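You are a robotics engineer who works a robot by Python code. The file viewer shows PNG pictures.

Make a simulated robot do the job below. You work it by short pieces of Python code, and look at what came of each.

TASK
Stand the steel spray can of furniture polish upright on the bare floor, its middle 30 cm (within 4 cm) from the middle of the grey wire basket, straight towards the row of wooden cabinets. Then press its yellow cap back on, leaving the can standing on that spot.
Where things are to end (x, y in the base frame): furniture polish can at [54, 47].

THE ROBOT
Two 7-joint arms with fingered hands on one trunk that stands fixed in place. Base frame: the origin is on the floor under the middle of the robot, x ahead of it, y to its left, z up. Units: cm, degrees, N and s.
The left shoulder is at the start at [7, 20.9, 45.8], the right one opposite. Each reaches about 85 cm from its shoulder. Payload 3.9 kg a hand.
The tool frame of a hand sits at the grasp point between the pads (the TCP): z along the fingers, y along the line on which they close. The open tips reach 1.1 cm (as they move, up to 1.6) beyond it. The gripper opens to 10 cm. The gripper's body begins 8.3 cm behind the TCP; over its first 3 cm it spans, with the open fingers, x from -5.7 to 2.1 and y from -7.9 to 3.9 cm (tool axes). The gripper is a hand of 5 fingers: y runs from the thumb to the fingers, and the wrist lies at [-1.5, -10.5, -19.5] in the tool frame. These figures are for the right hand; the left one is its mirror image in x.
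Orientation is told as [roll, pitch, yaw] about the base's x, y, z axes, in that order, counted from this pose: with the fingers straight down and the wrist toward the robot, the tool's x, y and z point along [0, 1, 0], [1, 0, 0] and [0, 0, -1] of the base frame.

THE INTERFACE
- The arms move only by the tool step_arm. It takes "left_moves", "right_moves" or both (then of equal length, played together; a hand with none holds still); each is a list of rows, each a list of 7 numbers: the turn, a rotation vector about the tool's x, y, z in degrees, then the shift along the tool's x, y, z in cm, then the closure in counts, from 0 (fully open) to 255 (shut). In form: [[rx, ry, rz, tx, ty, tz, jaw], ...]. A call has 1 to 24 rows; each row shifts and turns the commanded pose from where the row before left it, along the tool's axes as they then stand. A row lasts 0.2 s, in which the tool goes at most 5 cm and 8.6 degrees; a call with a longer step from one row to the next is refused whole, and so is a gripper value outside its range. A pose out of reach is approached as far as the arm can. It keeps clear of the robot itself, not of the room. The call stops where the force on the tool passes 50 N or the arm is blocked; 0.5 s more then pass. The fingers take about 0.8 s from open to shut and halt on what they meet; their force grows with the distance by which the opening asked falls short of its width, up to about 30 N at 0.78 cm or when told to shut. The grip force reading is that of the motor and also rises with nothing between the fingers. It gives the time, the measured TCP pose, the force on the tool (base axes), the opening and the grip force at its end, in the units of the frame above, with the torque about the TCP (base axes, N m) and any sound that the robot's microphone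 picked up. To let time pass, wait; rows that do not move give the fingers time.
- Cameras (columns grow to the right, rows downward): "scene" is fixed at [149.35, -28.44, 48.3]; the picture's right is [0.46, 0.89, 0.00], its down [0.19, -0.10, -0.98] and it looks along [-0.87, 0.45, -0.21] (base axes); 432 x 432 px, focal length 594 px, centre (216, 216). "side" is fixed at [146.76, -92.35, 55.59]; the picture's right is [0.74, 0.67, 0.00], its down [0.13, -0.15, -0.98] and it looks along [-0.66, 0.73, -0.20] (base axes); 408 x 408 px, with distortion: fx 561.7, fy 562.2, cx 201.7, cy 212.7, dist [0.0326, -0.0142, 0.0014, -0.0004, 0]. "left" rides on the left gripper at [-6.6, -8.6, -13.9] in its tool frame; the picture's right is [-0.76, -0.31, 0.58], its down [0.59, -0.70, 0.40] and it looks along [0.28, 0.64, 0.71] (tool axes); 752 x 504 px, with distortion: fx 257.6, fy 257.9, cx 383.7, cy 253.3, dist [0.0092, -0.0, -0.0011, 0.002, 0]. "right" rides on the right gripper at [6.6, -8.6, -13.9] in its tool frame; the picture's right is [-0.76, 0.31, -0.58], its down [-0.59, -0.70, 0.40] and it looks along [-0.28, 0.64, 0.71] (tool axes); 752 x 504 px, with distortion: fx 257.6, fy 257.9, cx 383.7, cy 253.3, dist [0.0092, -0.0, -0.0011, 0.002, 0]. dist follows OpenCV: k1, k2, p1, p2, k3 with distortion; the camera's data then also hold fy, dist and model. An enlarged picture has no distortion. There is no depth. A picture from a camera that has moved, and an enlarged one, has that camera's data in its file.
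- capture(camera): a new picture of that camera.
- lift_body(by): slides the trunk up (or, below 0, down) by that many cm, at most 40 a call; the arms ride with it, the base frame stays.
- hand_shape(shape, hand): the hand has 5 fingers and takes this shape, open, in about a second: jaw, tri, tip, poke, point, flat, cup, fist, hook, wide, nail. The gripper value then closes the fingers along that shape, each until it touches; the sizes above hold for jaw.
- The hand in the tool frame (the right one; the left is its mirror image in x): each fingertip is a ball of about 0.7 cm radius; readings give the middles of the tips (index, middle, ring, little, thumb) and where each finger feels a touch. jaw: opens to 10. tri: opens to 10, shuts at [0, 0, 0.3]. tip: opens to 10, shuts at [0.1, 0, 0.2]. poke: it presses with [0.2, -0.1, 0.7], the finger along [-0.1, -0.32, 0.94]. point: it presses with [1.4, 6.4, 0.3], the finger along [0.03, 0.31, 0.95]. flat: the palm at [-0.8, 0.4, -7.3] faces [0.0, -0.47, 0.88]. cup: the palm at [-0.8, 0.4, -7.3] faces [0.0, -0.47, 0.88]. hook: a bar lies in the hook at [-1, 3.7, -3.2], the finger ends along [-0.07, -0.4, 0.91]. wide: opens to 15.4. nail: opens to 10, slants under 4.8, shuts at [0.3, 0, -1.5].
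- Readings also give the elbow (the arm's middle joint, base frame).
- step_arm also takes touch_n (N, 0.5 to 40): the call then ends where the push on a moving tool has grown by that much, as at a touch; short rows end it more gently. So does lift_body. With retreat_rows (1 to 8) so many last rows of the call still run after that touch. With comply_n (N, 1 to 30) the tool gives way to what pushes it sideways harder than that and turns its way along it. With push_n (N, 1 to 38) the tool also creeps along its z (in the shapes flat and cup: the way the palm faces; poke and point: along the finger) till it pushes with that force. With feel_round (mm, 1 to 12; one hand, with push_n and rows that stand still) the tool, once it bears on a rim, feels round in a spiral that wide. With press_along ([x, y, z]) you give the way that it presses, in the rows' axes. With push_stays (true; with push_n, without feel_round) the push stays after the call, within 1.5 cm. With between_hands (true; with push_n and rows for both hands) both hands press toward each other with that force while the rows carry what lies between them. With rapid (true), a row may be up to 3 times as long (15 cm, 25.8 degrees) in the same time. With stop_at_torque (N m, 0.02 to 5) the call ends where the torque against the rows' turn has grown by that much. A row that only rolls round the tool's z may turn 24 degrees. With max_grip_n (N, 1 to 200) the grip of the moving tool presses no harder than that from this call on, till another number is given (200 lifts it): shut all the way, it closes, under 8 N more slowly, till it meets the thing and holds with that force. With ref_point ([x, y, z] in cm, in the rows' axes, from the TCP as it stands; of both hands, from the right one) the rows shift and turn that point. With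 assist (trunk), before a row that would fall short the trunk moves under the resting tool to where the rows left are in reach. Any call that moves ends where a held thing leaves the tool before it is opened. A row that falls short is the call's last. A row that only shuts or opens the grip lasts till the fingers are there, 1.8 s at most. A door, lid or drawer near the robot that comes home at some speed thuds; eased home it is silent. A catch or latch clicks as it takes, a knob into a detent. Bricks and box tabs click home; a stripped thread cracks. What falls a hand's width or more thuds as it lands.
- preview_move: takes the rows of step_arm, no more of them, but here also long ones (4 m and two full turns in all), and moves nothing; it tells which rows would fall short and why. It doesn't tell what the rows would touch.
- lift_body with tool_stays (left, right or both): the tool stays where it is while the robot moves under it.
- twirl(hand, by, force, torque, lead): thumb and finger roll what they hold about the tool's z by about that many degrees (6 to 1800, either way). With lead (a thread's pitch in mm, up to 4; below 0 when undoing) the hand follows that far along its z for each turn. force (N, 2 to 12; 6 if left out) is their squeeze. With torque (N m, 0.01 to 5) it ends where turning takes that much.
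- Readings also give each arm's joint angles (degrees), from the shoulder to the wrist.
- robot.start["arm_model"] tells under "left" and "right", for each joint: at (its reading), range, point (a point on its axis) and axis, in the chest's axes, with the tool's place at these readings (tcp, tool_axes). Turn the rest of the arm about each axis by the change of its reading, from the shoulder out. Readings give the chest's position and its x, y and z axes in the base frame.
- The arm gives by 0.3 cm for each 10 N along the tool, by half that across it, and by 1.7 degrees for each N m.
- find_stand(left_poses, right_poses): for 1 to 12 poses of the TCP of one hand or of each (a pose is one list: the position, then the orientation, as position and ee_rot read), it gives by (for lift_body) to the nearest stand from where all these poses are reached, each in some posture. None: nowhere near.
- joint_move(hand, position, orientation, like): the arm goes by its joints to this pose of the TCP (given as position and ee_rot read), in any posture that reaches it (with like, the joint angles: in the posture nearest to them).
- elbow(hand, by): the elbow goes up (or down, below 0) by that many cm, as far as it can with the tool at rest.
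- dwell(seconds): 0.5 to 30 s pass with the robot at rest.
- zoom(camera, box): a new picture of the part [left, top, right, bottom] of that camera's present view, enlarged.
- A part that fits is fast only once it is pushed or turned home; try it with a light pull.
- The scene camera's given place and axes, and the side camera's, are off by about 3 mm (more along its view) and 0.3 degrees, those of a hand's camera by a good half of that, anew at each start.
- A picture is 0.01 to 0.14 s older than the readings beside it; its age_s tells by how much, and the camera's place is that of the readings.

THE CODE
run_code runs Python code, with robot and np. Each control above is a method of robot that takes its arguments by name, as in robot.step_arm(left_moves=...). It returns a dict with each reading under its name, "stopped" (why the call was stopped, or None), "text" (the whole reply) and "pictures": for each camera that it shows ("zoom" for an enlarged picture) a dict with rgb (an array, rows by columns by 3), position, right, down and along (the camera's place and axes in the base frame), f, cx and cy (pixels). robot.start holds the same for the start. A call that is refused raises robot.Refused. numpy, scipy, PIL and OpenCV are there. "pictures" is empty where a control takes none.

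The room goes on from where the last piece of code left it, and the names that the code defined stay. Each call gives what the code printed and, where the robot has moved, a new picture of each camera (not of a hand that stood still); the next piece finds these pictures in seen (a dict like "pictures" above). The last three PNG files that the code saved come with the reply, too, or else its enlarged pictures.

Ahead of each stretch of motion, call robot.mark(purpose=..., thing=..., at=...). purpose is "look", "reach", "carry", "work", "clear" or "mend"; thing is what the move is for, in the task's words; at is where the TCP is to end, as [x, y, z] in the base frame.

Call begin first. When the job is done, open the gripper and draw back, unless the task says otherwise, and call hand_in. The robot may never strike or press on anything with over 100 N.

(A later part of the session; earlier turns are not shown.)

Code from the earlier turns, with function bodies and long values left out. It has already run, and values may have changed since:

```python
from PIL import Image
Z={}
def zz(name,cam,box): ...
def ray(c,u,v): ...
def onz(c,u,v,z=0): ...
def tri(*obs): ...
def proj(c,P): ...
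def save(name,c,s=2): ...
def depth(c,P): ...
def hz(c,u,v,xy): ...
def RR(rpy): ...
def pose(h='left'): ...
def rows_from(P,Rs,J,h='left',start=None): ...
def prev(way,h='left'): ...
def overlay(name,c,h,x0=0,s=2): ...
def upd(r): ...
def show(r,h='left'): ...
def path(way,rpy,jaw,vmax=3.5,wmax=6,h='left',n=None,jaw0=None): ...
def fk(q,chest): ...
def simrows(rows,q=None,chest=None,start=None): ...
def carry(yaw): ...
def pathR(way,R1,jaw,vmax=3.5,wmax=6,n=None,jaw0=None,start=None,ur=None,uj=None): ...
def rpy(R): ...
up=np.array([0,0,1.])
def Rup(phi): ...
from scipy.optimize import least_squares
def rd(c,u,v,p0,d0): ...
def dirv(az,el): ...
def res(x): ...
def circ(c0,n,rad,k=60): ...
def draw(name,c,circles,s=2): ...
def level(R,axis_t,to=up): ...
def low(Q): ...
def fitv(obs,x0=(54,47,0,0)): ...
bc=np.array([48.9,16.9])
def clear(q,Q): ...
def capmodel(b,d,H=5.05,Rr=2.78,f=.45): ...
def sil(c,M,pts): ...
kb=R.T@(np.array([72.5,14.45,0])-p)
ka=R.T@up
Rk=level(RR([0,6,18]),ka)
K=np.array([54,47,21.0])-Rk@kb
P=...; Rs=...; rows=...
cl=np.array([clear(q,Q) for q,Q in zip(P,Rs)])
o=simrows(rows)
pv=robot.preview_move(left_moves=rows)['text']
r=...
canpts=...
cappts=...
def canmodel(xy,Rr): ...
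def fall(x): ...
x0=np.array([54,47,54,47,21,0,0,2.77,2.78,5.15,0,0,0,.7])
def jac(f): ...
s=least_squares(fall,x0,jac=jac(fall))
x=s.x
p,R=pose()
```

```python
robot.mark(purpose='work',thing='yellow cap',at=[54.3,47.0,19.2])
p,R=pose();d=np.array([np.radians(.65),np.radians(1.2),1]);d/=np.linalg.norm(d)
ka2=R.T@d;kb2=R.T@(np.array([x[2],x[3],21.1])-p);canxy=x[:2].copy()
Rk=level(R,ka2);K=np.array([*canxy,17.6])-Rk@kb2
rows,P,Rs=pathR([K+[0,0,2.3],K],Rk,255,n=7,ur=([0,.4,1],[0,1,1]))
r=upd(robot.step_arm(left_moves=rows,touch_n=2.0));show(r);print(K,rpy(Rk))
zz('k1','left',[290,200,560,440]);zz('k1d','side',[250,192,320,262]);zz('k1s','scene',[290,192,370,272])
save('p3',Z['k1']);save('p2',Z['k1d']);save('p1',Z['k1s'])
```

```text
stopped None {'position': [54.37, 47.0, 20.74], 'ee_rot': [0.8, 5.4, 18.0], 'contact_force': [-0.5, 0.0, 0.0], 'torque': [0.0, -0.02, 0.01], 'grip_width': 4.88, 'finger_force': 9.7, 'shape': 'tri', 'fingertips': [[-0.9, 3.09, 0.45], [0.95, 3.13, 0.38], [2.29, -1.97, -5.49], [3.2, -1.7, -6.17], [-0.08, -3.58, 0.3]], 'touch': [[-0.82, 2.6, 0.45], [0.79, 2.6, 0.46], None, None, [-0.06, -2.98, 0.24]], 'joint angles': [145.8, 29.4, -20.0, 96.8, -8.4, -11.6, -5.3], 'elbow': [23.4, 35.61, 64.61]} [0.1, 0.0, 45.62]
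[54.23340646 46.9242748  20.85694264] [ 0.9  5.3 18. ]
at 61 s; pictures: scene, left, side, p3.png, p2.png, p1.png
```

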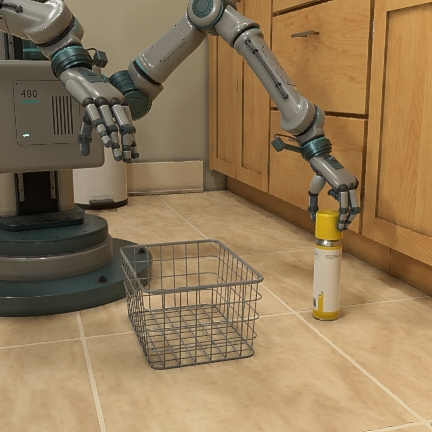

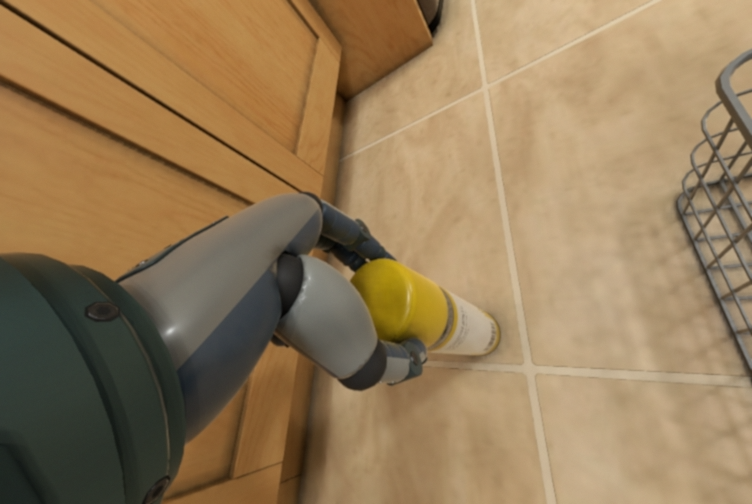

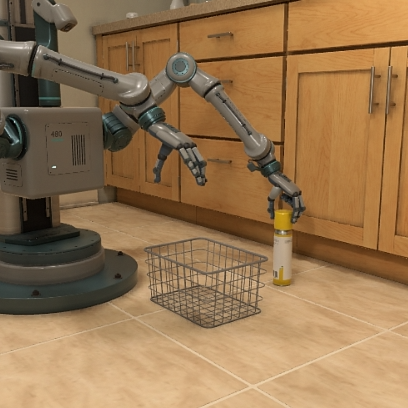

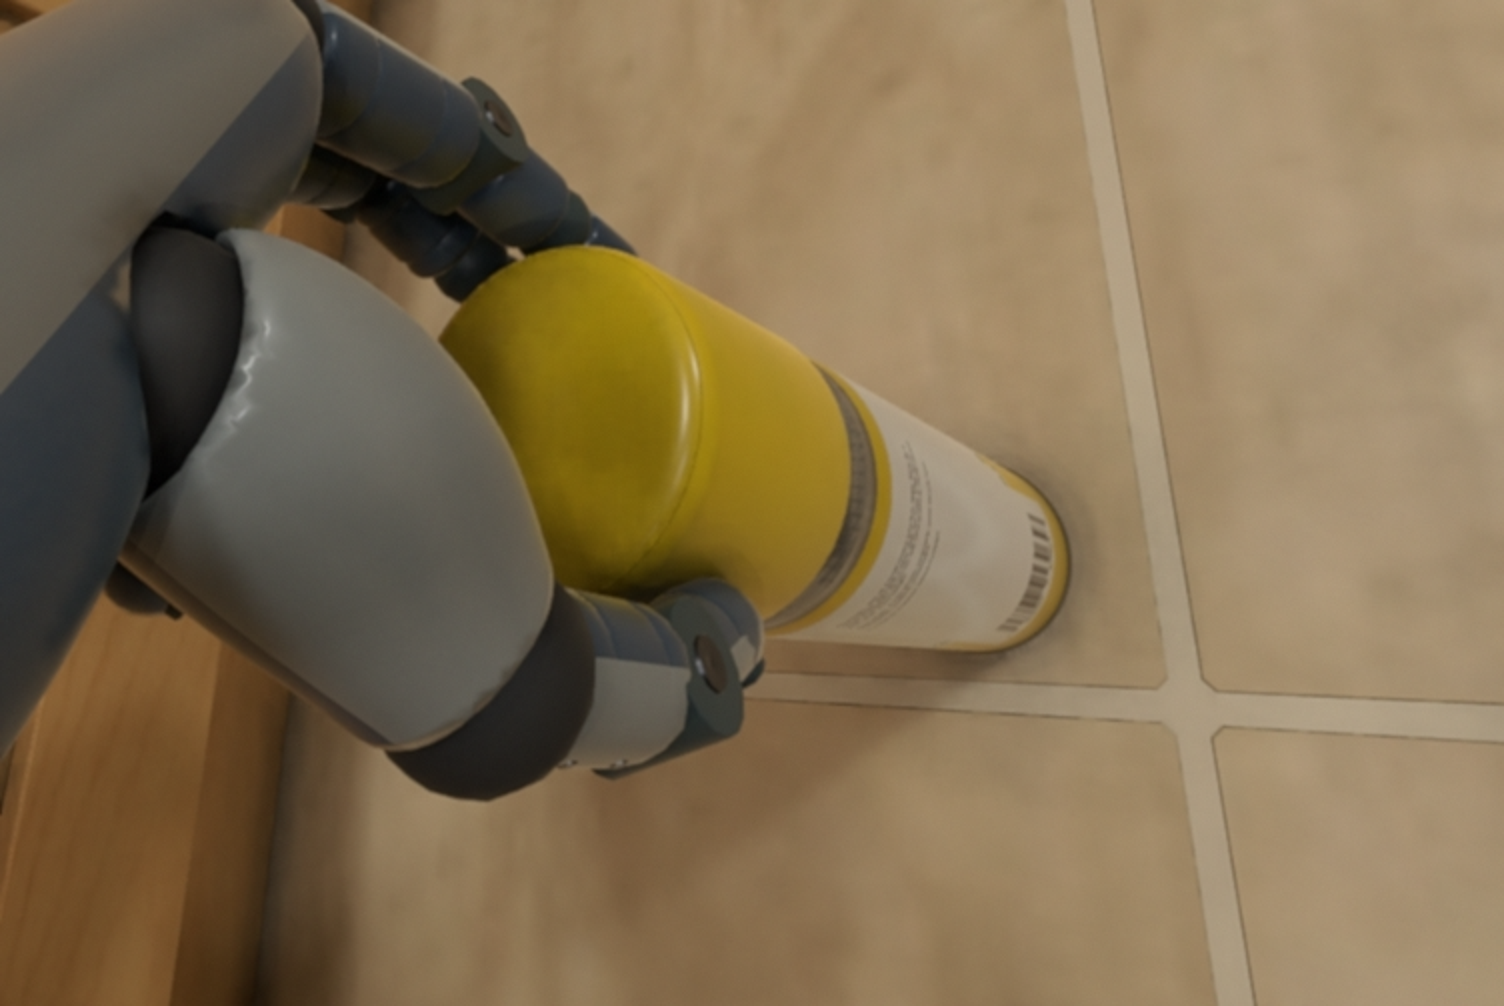

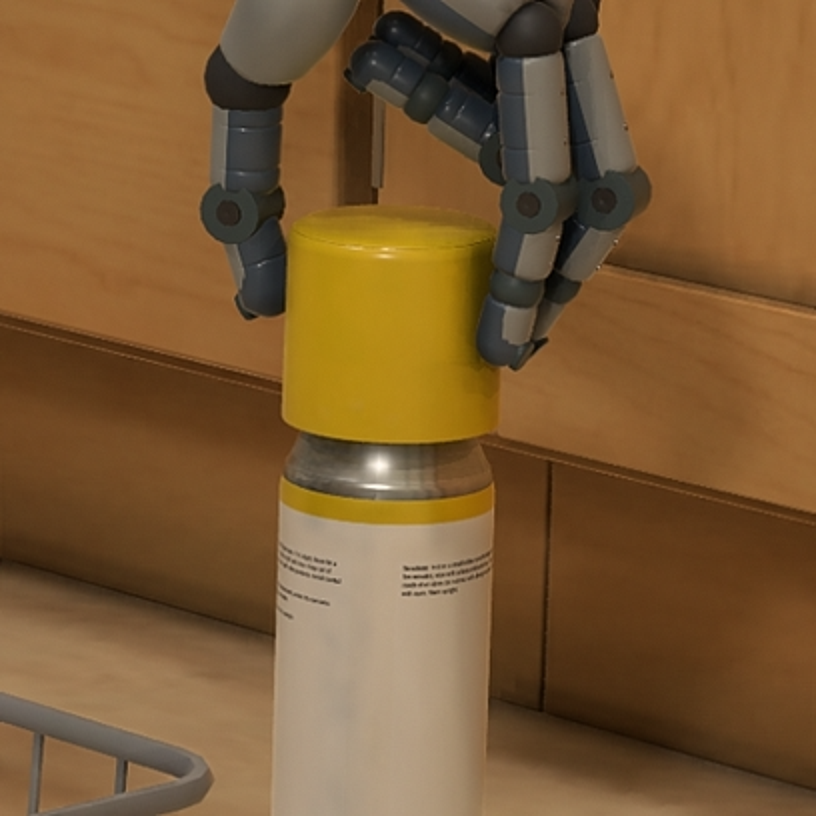

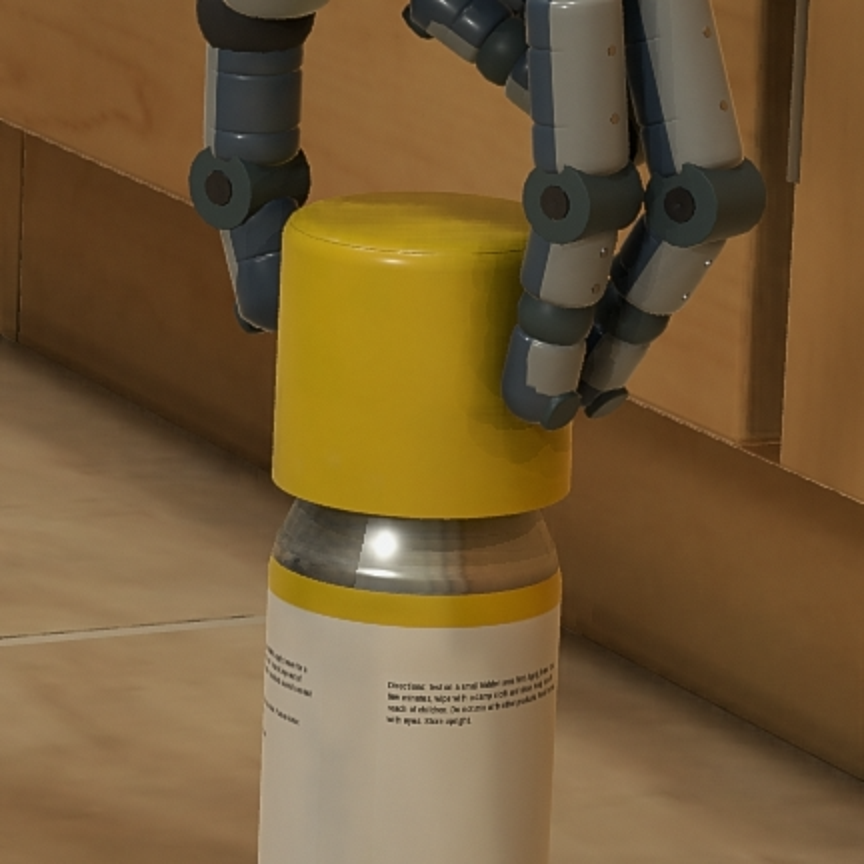

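```python
p,R=pose();hs=np.cumsum([.3,.3,.2,.15,.12,.12,.12,.12,.12,.12,.12])
P=[p+[-.08,0,-h] for h in hs]
r=upd(robot.step_arm(left_moves=rows_from(P,[R]*len(P),[255]*len(P)),touch_n=4.0));show(r);print(r.get('heard'))
zz('k1','left',[290,200,560,440]);zz('k1d','side',[250,192,320,262]);zz('k1s','scene',[290,192,370,272])
save('p3',Z['k1'],1);save('p2',Z['k1d']);save('p1',Z['k1s'])
```

```text
stopped stopped in row 10 (left hand): the force on the tool changed by as much as was asked; the commanded pose now lies on the row's line, as far along as the tool got {'position': [54.32, 47.06, 19.43], 'ee_rot': [0.8, 5.4, 18.0], 'contact_force': [-0.3, -0.2, 0.2], 'torque': [0.01, -0.02, -0.01], 'grip_width': 4.87, 'finger_force': 9.8, 'shape': 'tri', 'fingertips': [[-0.9, 3.09, 0.45], [0.95, 3.13, 0.38], [2.29, -1.97, -5.49], [3.16, -1.85, -6.33], [-0.08, -3.58, 0.3]], 'touch': [[-0.76, 2.57, 0.42], [0.72, 2.55, 0.36], None, None, [0.02, -3.0, 0.3]], 'joint angles': [144.1, 30.2, -19.5, 96.4, -8.8, -10.1, -5.8], 'elbow': [23.56, 36.2, 63.75]} [0.1, 0.0, 45.61]
None
at 64 s; pictures: scene, left, side, p3.png, p2.png, p1.png
```

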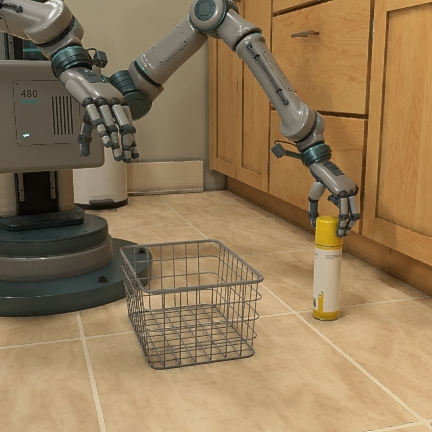

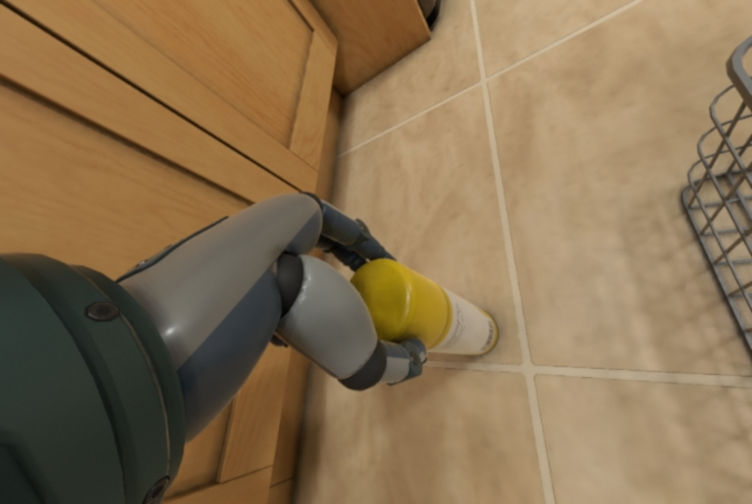

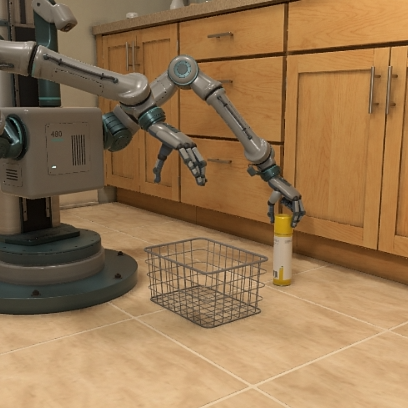

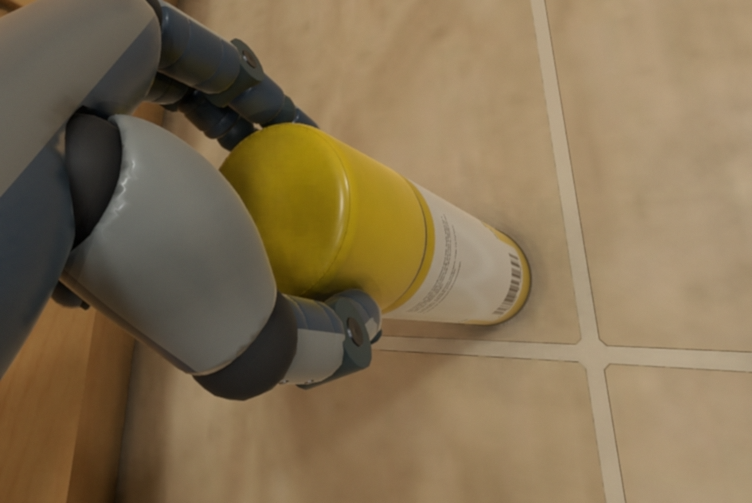

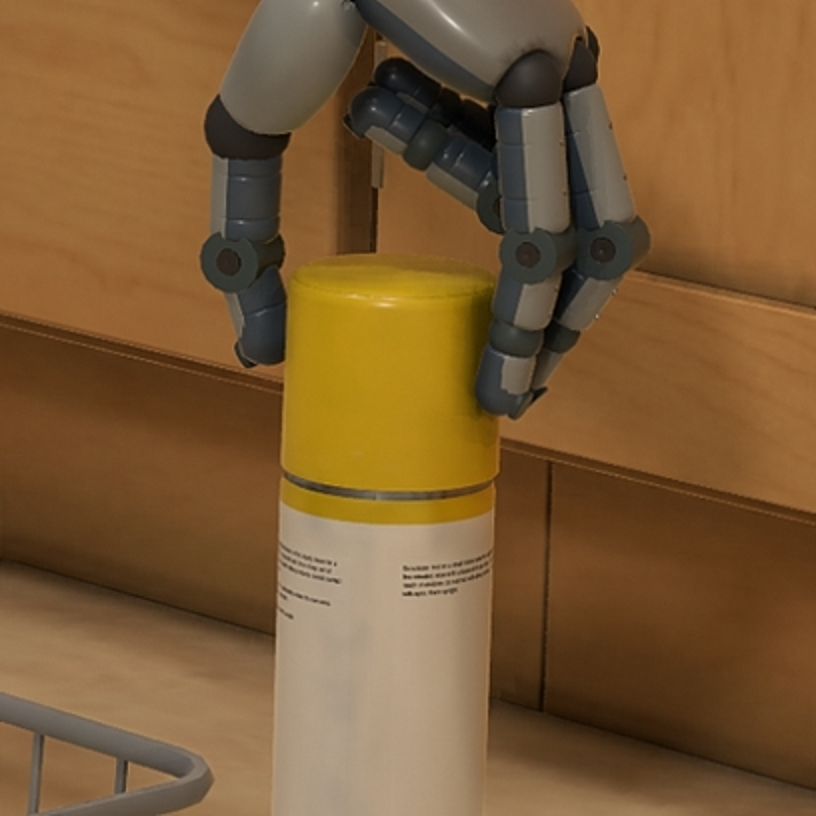

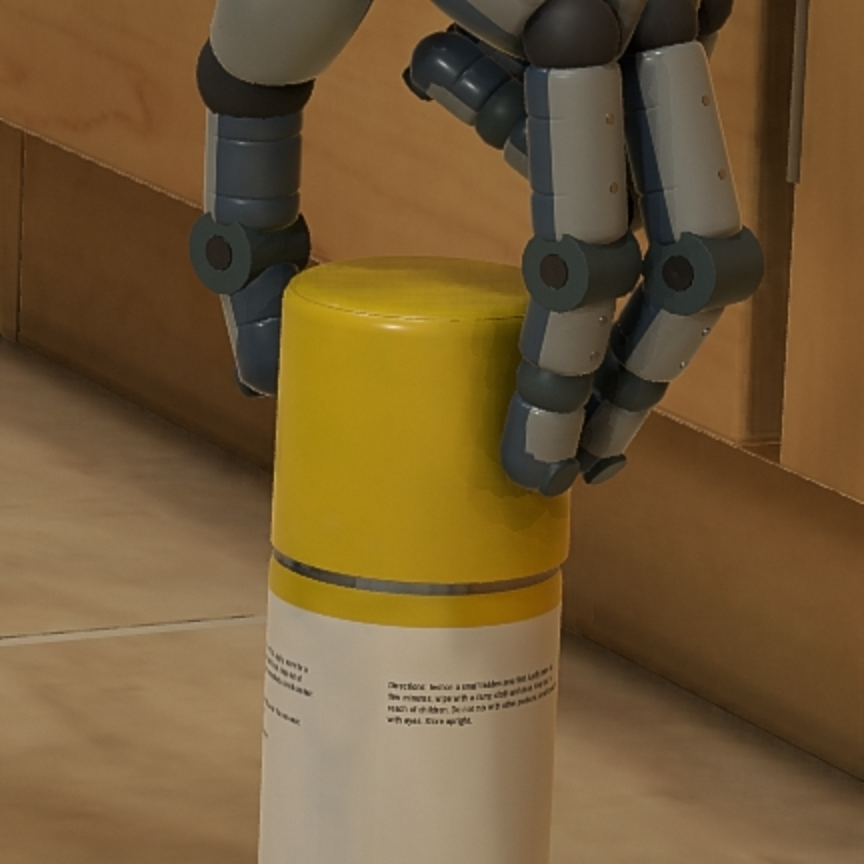

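```python
r=upd(robot.step_arm(left_moves=[[0,0,0,0,0,0,255]]*2,max_grip_n=26));show(r)
p,R=pose();hs=np.cumsum([.1]*12)
P=[p+[0,0,-h] for h in hs]
if r['left_grip_width']>4.4:
    r=upd(robot.step_arm(left_moves=rows_from(P,[R]*len(P),[255]*len(P)),touch_n=22.0));show(r);print(r['text'].split('chest axes')[1])
zz('k1','left',[290,200,560,440]);zz('k1d','side',[250,192,320,262]);zz('k1s','scene',[290,192,370,272])
save('p3',Z['k1'],1);save('p2',Z['k1d']);save('p1',Z['k1s'])
```

```text
stopped None {'position': [54.34, 47.05, 19.45], 'ee_rot': [0.8, 5.3, 18.0], 'contact_force': [-0.8, -1.7, 1.8], 'mean force': [0.3, -0.14, 0.73], 'torque': [0.01, -0.03, 0.03], 'grip_width': 4.66, 'finger_force': 25.8, 'shape': 'tri', 'fingertips': [[-0.9, 3.09, 0.45], [0.91, 3.03, 0.42], [2.29, -1.87, -5.49], [3.22, -1.85, -6.21], [-0.11, -3.39, 0.26]], 'touch': [[-0.87, 2.6, 0.31], [0.83, 2.61, 0.42], None, None, [0.12, -2.95, 0.25]], 'joint angles': [144.1, 30.2, -19.5, 96.4, -8.8, -10.1, -5.8], 'elbow': [23.56, 36.2, 63.75]} [0.1, 0.0, 45.62]
stopped None {'position': [54.42, 47.14, 19.52], 'ee_rot': [1.0, 4.8, 18.1], 'contact_force': [-4.6, -2.3, 21.5], 'torque': [-0.02, 0.14, -0.01], 'grip_width': 4.27, 'finger_force': 25.6, 'shape': 'tri', 'fingertips': [[-0.97, 2.84, 0.33], [0.91, 3.03, 0.42], [2.29, -1.87, -5.49], [3.34, -1.8, -6.21], [-0.11, -3.39, 0.26]], 'touch': [[-0.84, 2.53, 0.39], [0.84, 2.54, 0.42], None, None, [0.04, -2.99, 0.33]], 'joint angles': [143.4, 30.4, -19.2, 96.2, -9.1, -9.1, -6.1], 'elbow': [23.97, 36.53, 63.38]} [-0.15, -0.11, 45.66]
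: [[1.0, 0.0, 0.0026], [0.0, 1.0, 0.0022], [-0.0026, -0.0022, 1.0]]
heard: snap
at 67 s; pictures: scene, left, side, p3.png, p2.png, p1.png
```

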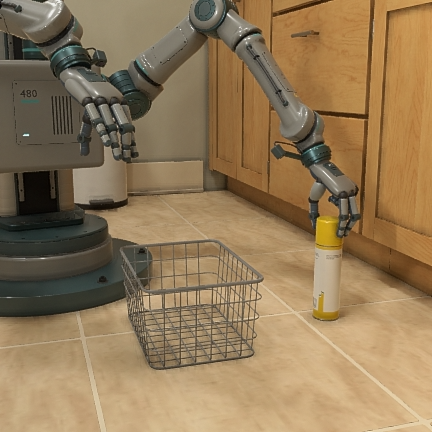

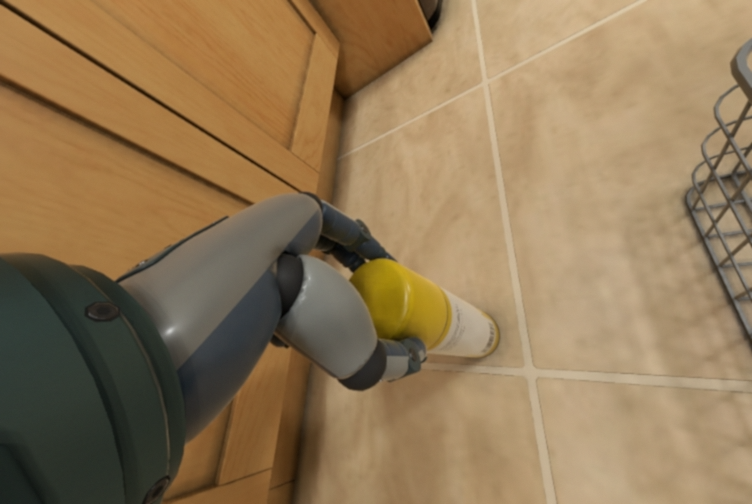

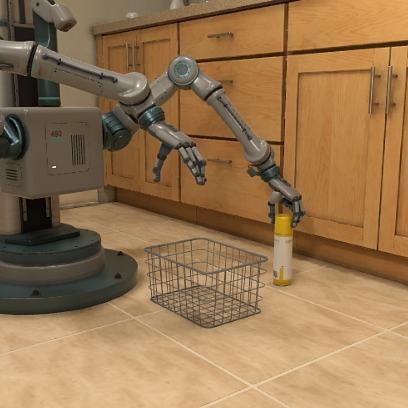

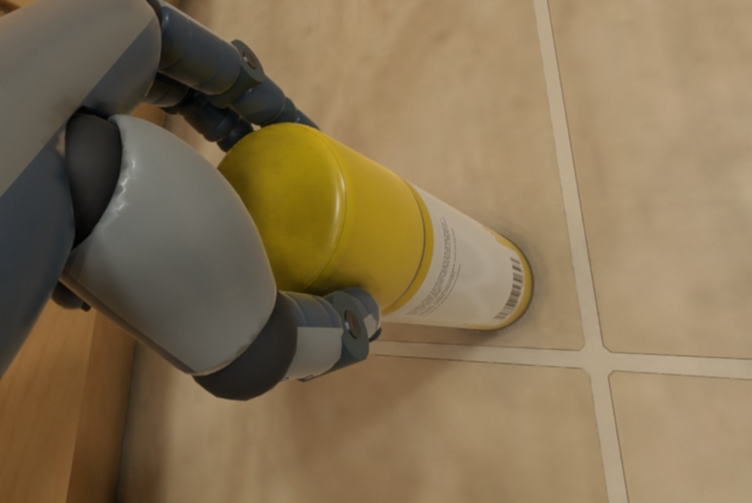

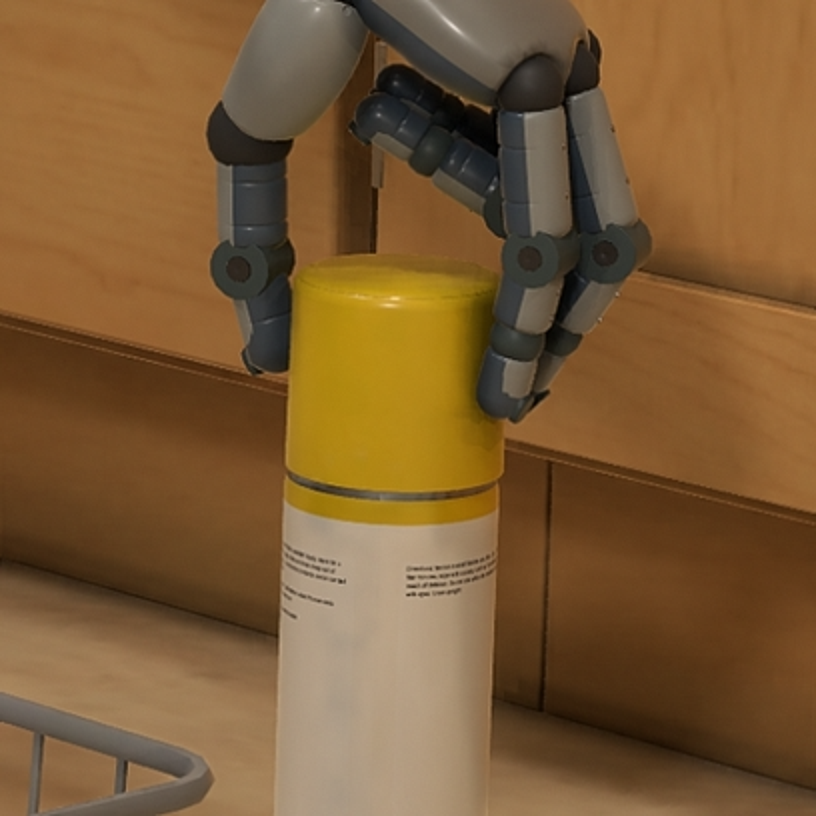

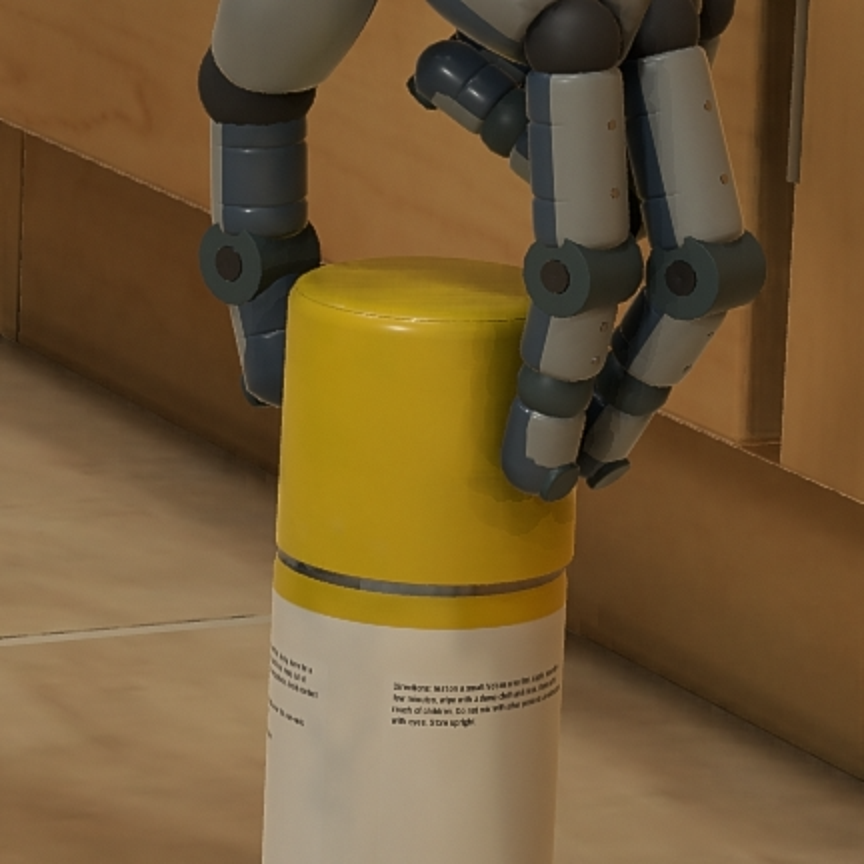

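```python
u_t=R.T@up
rows=[[0,0,0,*(u_t*h),255] for h in(.35,.35,.3,.2,0,0,0)]
r=upd(robot.step_arm(left_moves=[[float(v) for v in q] for q in rows]));show(r);print(r['text'].split('chest axes')[1])
zz('k1s','scene',[290,192,370,272]);zz('k2s','scene',[290,262,370,342])
save('p1',Z['k1s']);save('p2',Z['k2s'])
```

```text
stopped None {'position': [54.17, 47.08, 19.6], 'ee_rot': [0.9, 5.1, 17.9], 'contact_force': [1.2, -1.1, 2.6], 'mean force': [0.56, -0.37, 1.8], 'torque': [0.03, -0.01, -0.01], 'grip_width': 4.25, 'finger_force': 25.8, 'shape': 'tri', 'fingertips': [[-0.97, 2.84, 0.33], [0.91, 3.03, 0.42], [2.29, -1.87, -5.49], [3.34, -1.8, -6.21], [-0.11, -3.39, 0.26]], 'touch': [[-0.81, 2.51, 0.43], [0.78, 2.6, 0.5], None, None, [0.0, -3.01, 0.31]], 'joint angles': [144.3, 30.1, -19.6, 96.7, -8.9, -9.6, -6.0], 'elbow': [23.51, 36.33, 63.81]} [0.12, 0.05, 45.72]
: [[1.0, 0.0, 0.0003], [0.0, 1.0, 0.0003], [-0.0003, -0.0003, 1.0]]
at 68 s; pictures: scene, side, p1.png, p2.png
```

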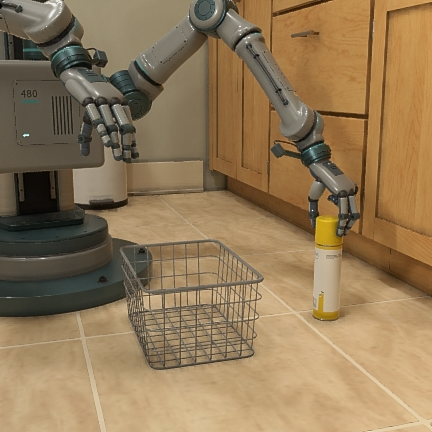

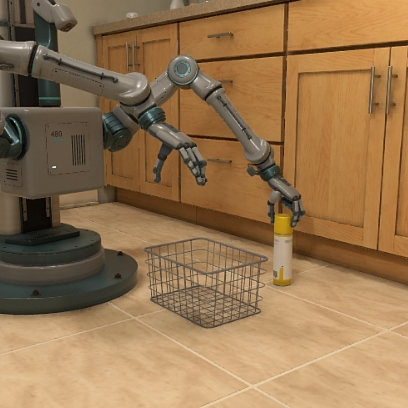

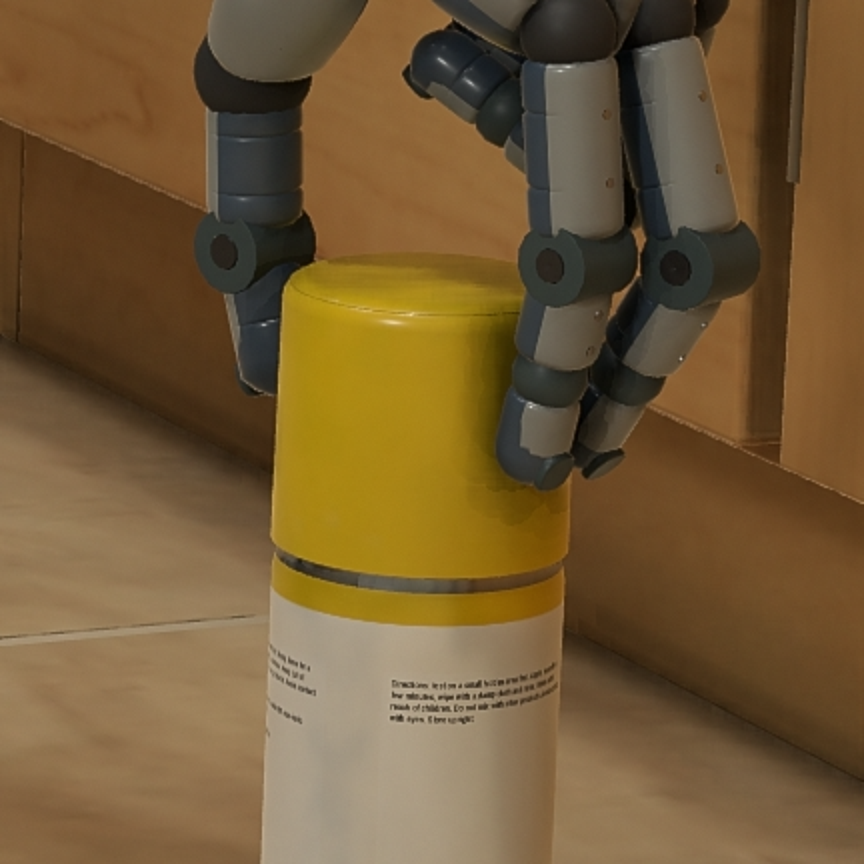

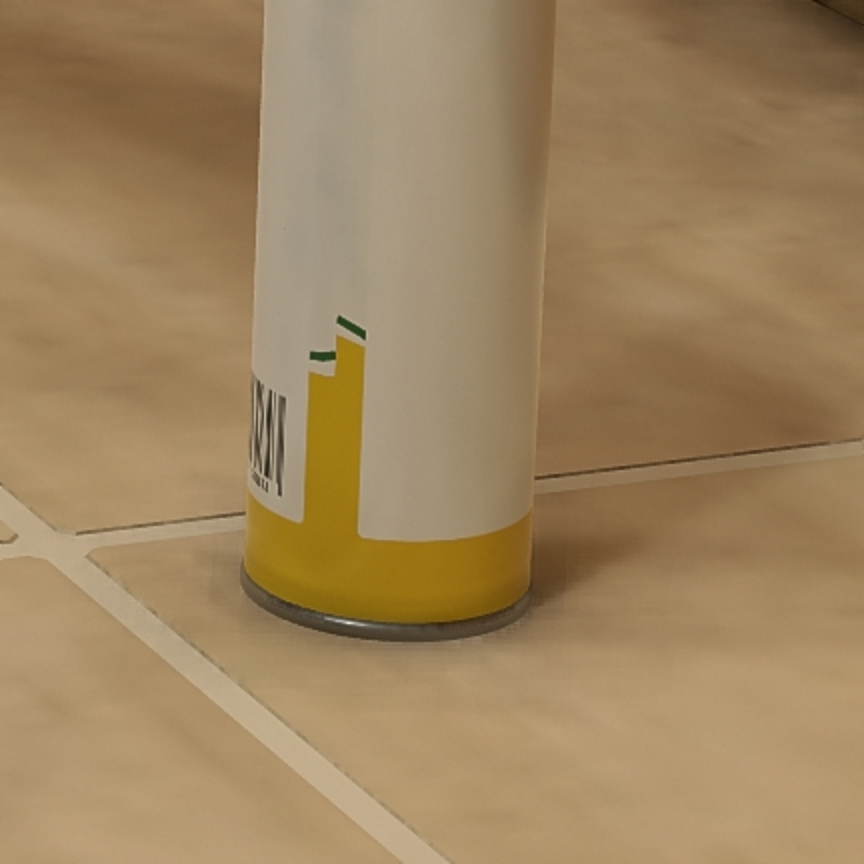

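```python
rows=[[0,0,0,*(u_t*h),255] for h in(.13,.12,0,0,0,0)]
r=upd(robot.step_arm(left_moves=[[float(v) for v in q] for q in rows]));show(r);print(r['text'].split('chest axes')[1])
zz('k1s','scene',[290,192,370,272]);zz('k2s','scene',[290,262,370,342]);zz('k1d','side',[250,192,320,262])
save('p1',Z['k1s']);save('p2',Z['k2s']);save('p3',Z['k1d'])
```

```text
stopped None {'position': [54.16, 47.08, 19.64], 'ee_rot': [0.9, 5.1, 17.9], 'contact_force': [0.4, 0.5, -1.8], 'mean force': [0.41, 0.3, -1.68], 'torque': [0.02, -0.04, 0.0], 'grip_width': 4.26, 'finger_force': 25.6, 'shape': 'tri', 'fingertips': [[-0.97, 2.84, 0.33], [0.91, 3.03, 0.42], [2.29, -1.87, -5.49], [3.34, -1.8, -6.21], [-0.11, -3.39, 0.26]], 'touch': [[-0.82, 2.61, 0.41], [0.81, 2.63, 0.49], None, None, [-0.01, -2.99, 0.33]], 'joint angles': [144.4, 30.1, -19.6, 96.7, -8.9, -9.7, -6.0], 'elbow': [23.56, 36.19, 64.26]} [0.14, 0.07, 45.72]
: [[1.0, 0.0, -0.0002], [0.0, 1.0, -0.0002], [0.0002, 0.0002, 1.0]]
at 70 s; pictures: scene, side, p1.png, p2.png, p3.png
```

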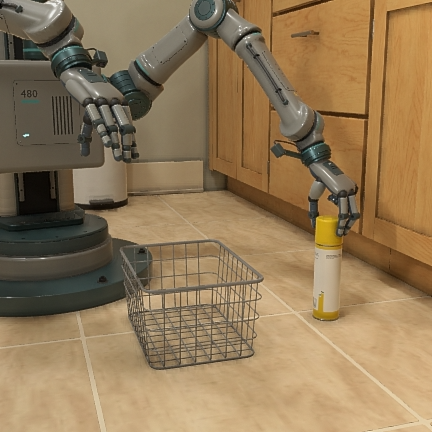

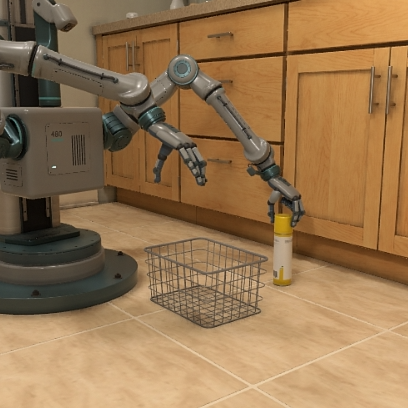

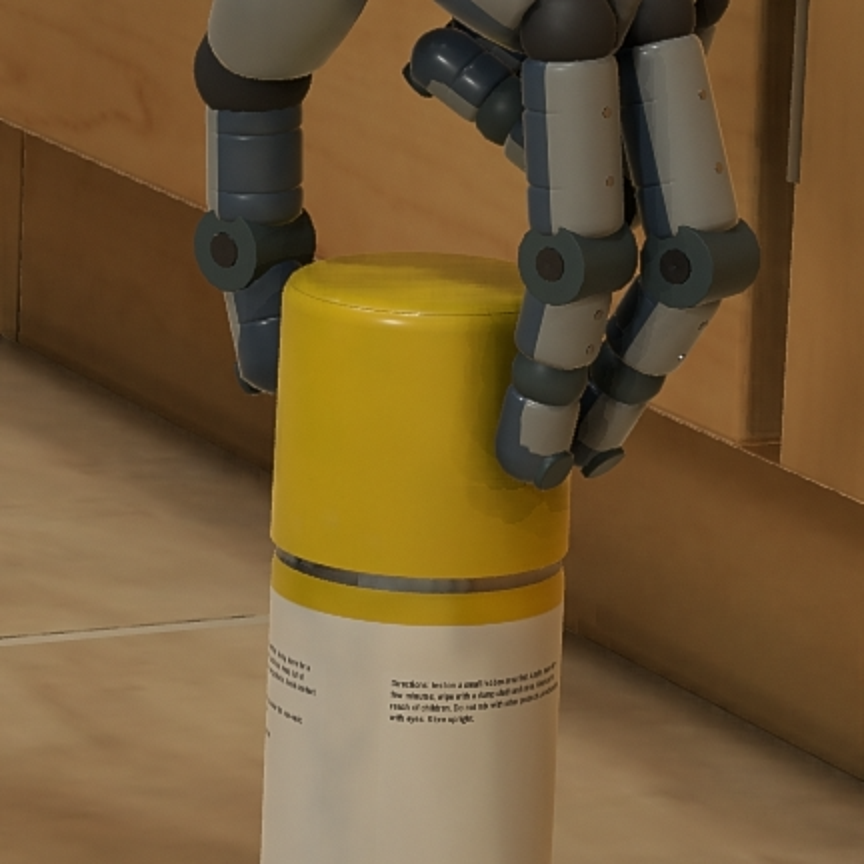

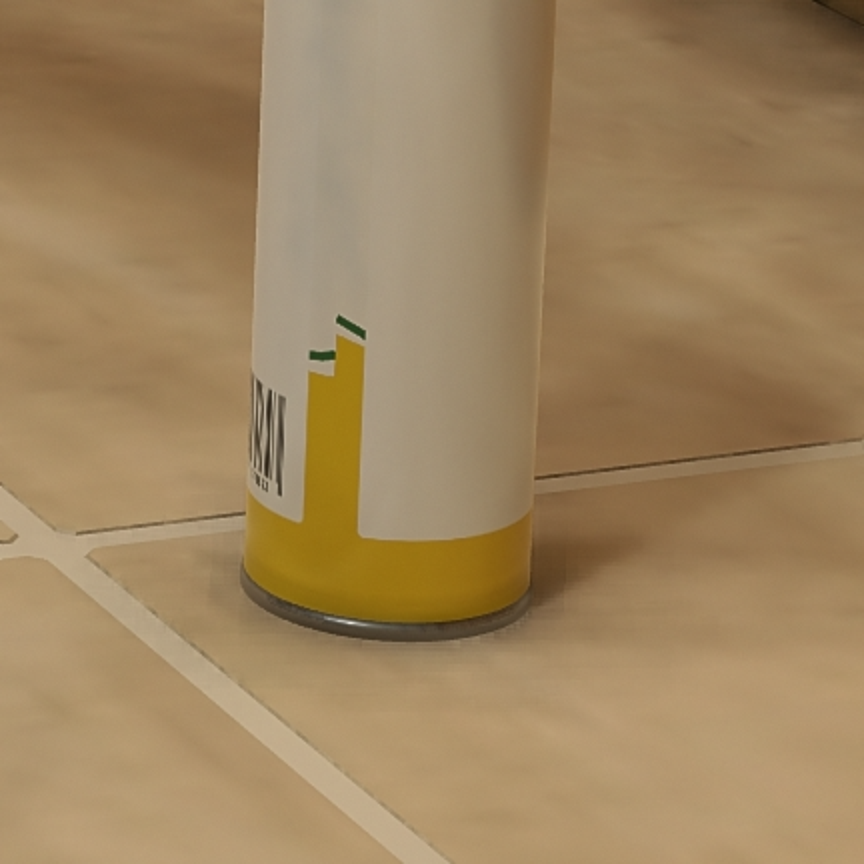

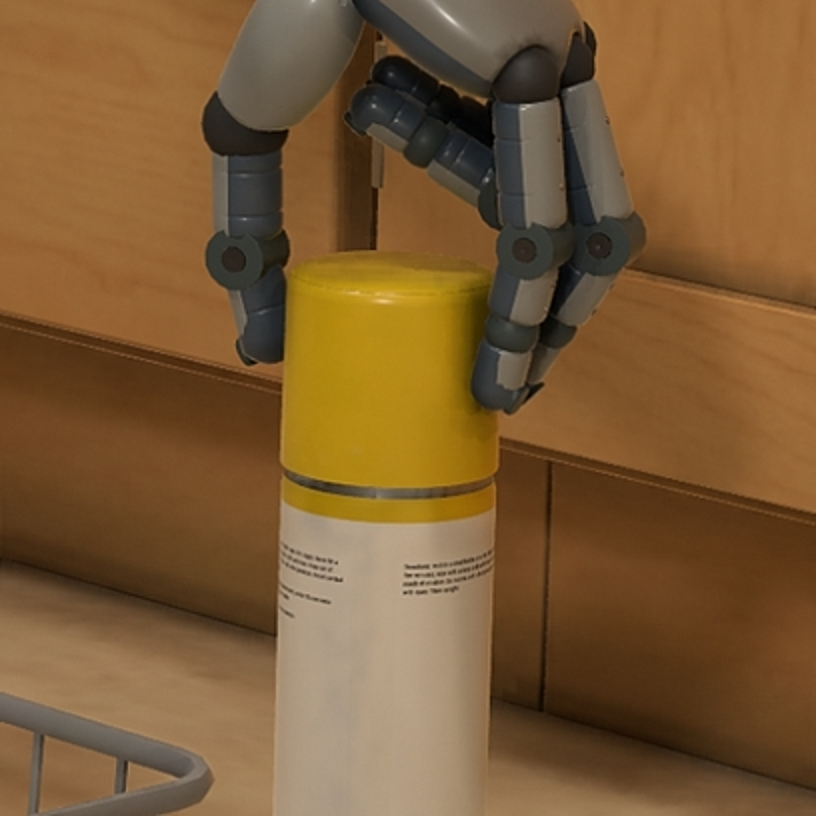

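```python
robot.mark(purpose='clear',thing='yellow cap',at=[52,46,33])
rows=[[0,0,0,*(u_t*-.06),255],[0,0,0,*(u_t*-.06),135],[0,0,0,0,0,0,65]]
r=upd(robot.step_arm(left_moves=[[float(v) for v in q] for q in rows]));show(r)
if r['left_grip_width']>7 and not r['stopped']:
    p,R=pose()
    rows,P,Rs=pathR([p+[0,0,6],p+[0,-1,13]],R,0,jaw0=65,vmax=3,uj=([0,.2,1],[0,0,1]))
    pv=robot.preview_move(left_moves=rows)['text'];print(pv)
    if 'every row is in reach' in pv:
        r=upd(robot.step_arm(left_moves=rows));show(r);print(r['text'].split('chest axes')[1])
zz('f1','scene',[265,200,395,330]);zz('f2','side',[230,190,340,300]);zz('q1','scene',[110,220,290,400])
save('p1',Z['f1']);save('p2',Z['f2'])
a_=Z['a']['rgb'].astype(float);b_=Z['q1']['rgb'].astype(float)
Image.fromarray(np.hstack([Z['a']['rgb'],Z['q1']['rgb'],np.clip(128+(b_-a_),0,255).astype('uint8')])).save('diff.png')
```

```text
stopped None {'position': [54.16, 47.08, 19.64], 'ee_rot': [0.7, 5.3, 18.0], 'contact_force': [0.2, -0.2, 0.0], 'torque': [-0.02, -0.01, 0.04], 'grip_width': 7.24, 'finger_force': 0.1, 'shape': 'tri', 'fingertips': [[-0.95, 4.4, 0.32], [0.88, 4.53, 0.38], [2.33, -1.63, -4.27], [3.27, -1.6, -5.07], [-0.08, -4.49, 0.22]], 'joint angles': [144.3, 30.1, -19.6, 96.7, -8.9, -9.8, -5.9], 'elbow': [23.56, 36.19, 64.26]} [0.13, 0.06, 45.72]
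every row is in reach
left fingertips at the last pose, as now bent (base frame): [[58.6, 46.5, 31.9], [58.2, 48.3, 31.8], [52.3, 47.8, 36.9], [52.1, 48.8, 37.7], [49.9, 44.6, 32.7]]
stopped None {'position': [54.16, 45.97, 32.63], 'ee_rot': [0.8, 5.1, 18.1], 'contact_force': [0.3, 0.5, -0.3], 'torque': [0.01, 0.02, 0.02], 'grip_width': 9.93, 'finger_force': 0.1, 'shape': 'tri', 'fingertips': [[-0.95, 5.46, -0.02], [0.87, 5.73, 0.39], [2.26, -1.66, -4.11], [3.26, -1.46, -4.95], [-0.03, -5.73, 0.31]], 'joint angles': [160.4, 22.1, -23.0, 97.6, -3.1, -28.0, 0.3], 'elbow': [18.61, 32.69, 69.47]} [0.13, 0.06, 45.72]
: [[1.0, 0.0, 0.0001], [0.0, 1.0, 0.0001], [-0.0001, -0.0001, 1.0]]
at 73 s; pictures: scene, left, side, p1.png, p2.png, diff.png
```

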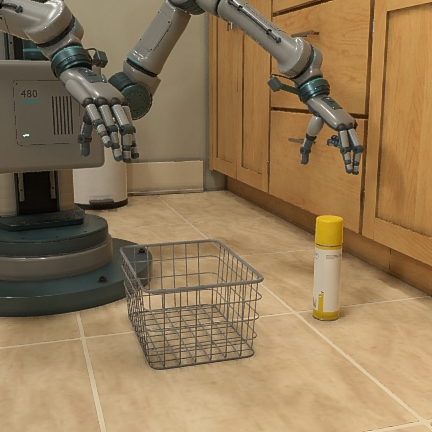

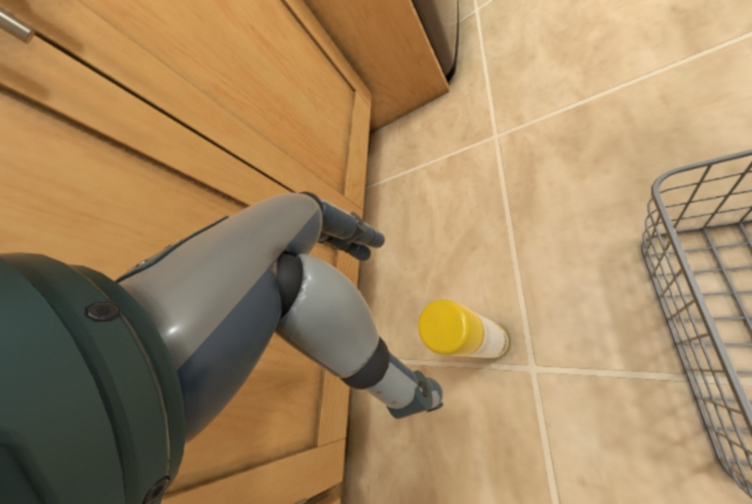

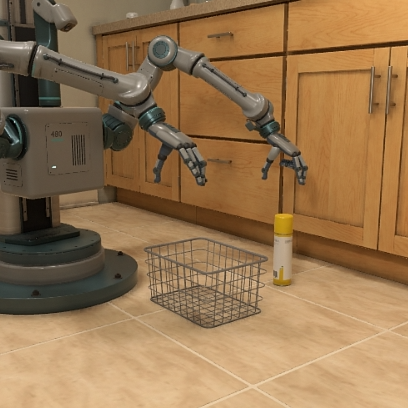

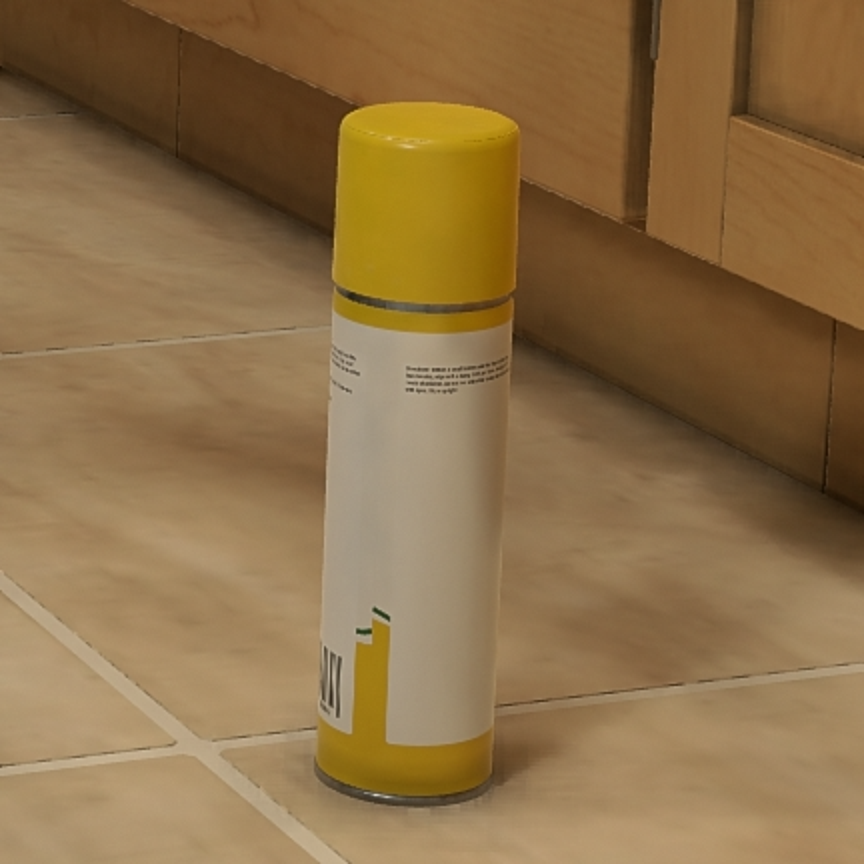

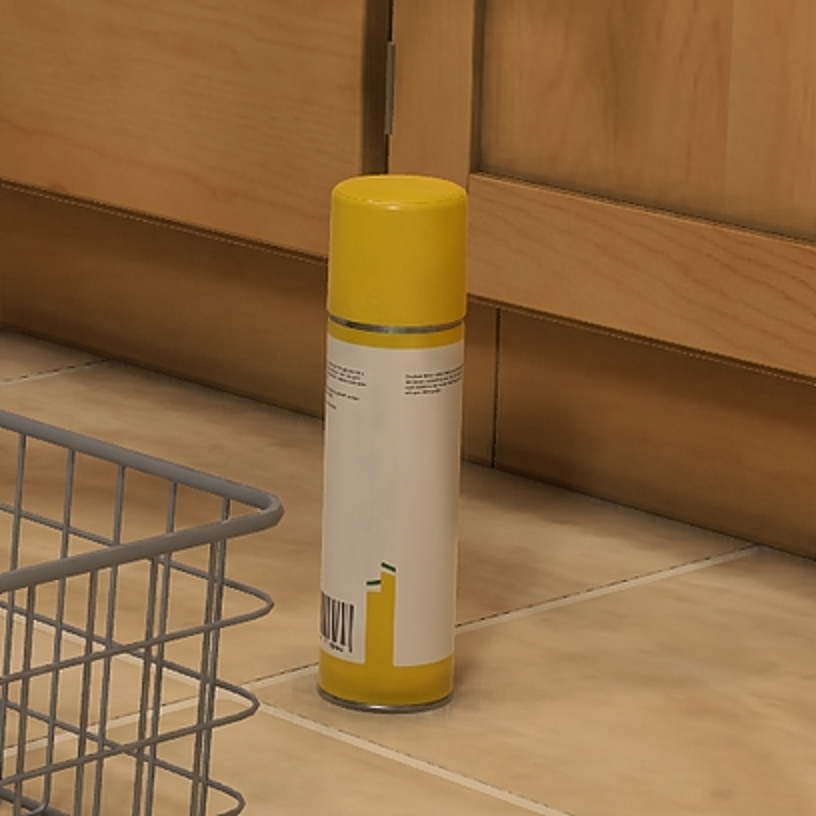

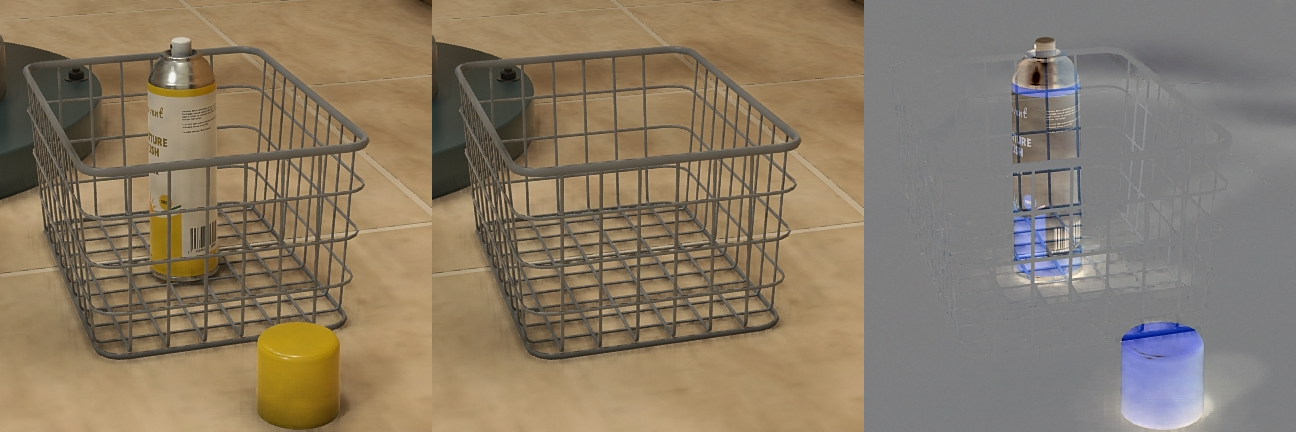

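```python
X,e=tri((Z['f1'],430/2,121/2),(Z['f2'],399/2,189/2),(seen['left'],442,327));print(X,e,'from basket middle',np.linalg.norm(X[:2]-bc).round(1))
```

```text
[53.96 47.08 21.2 ] [0.45, 0.45, 0.01] from basket middle 30.6
at 73 s; pictures: none, as the robot has not moved
```

Request:
hand_in()

```text
Handed in.
```

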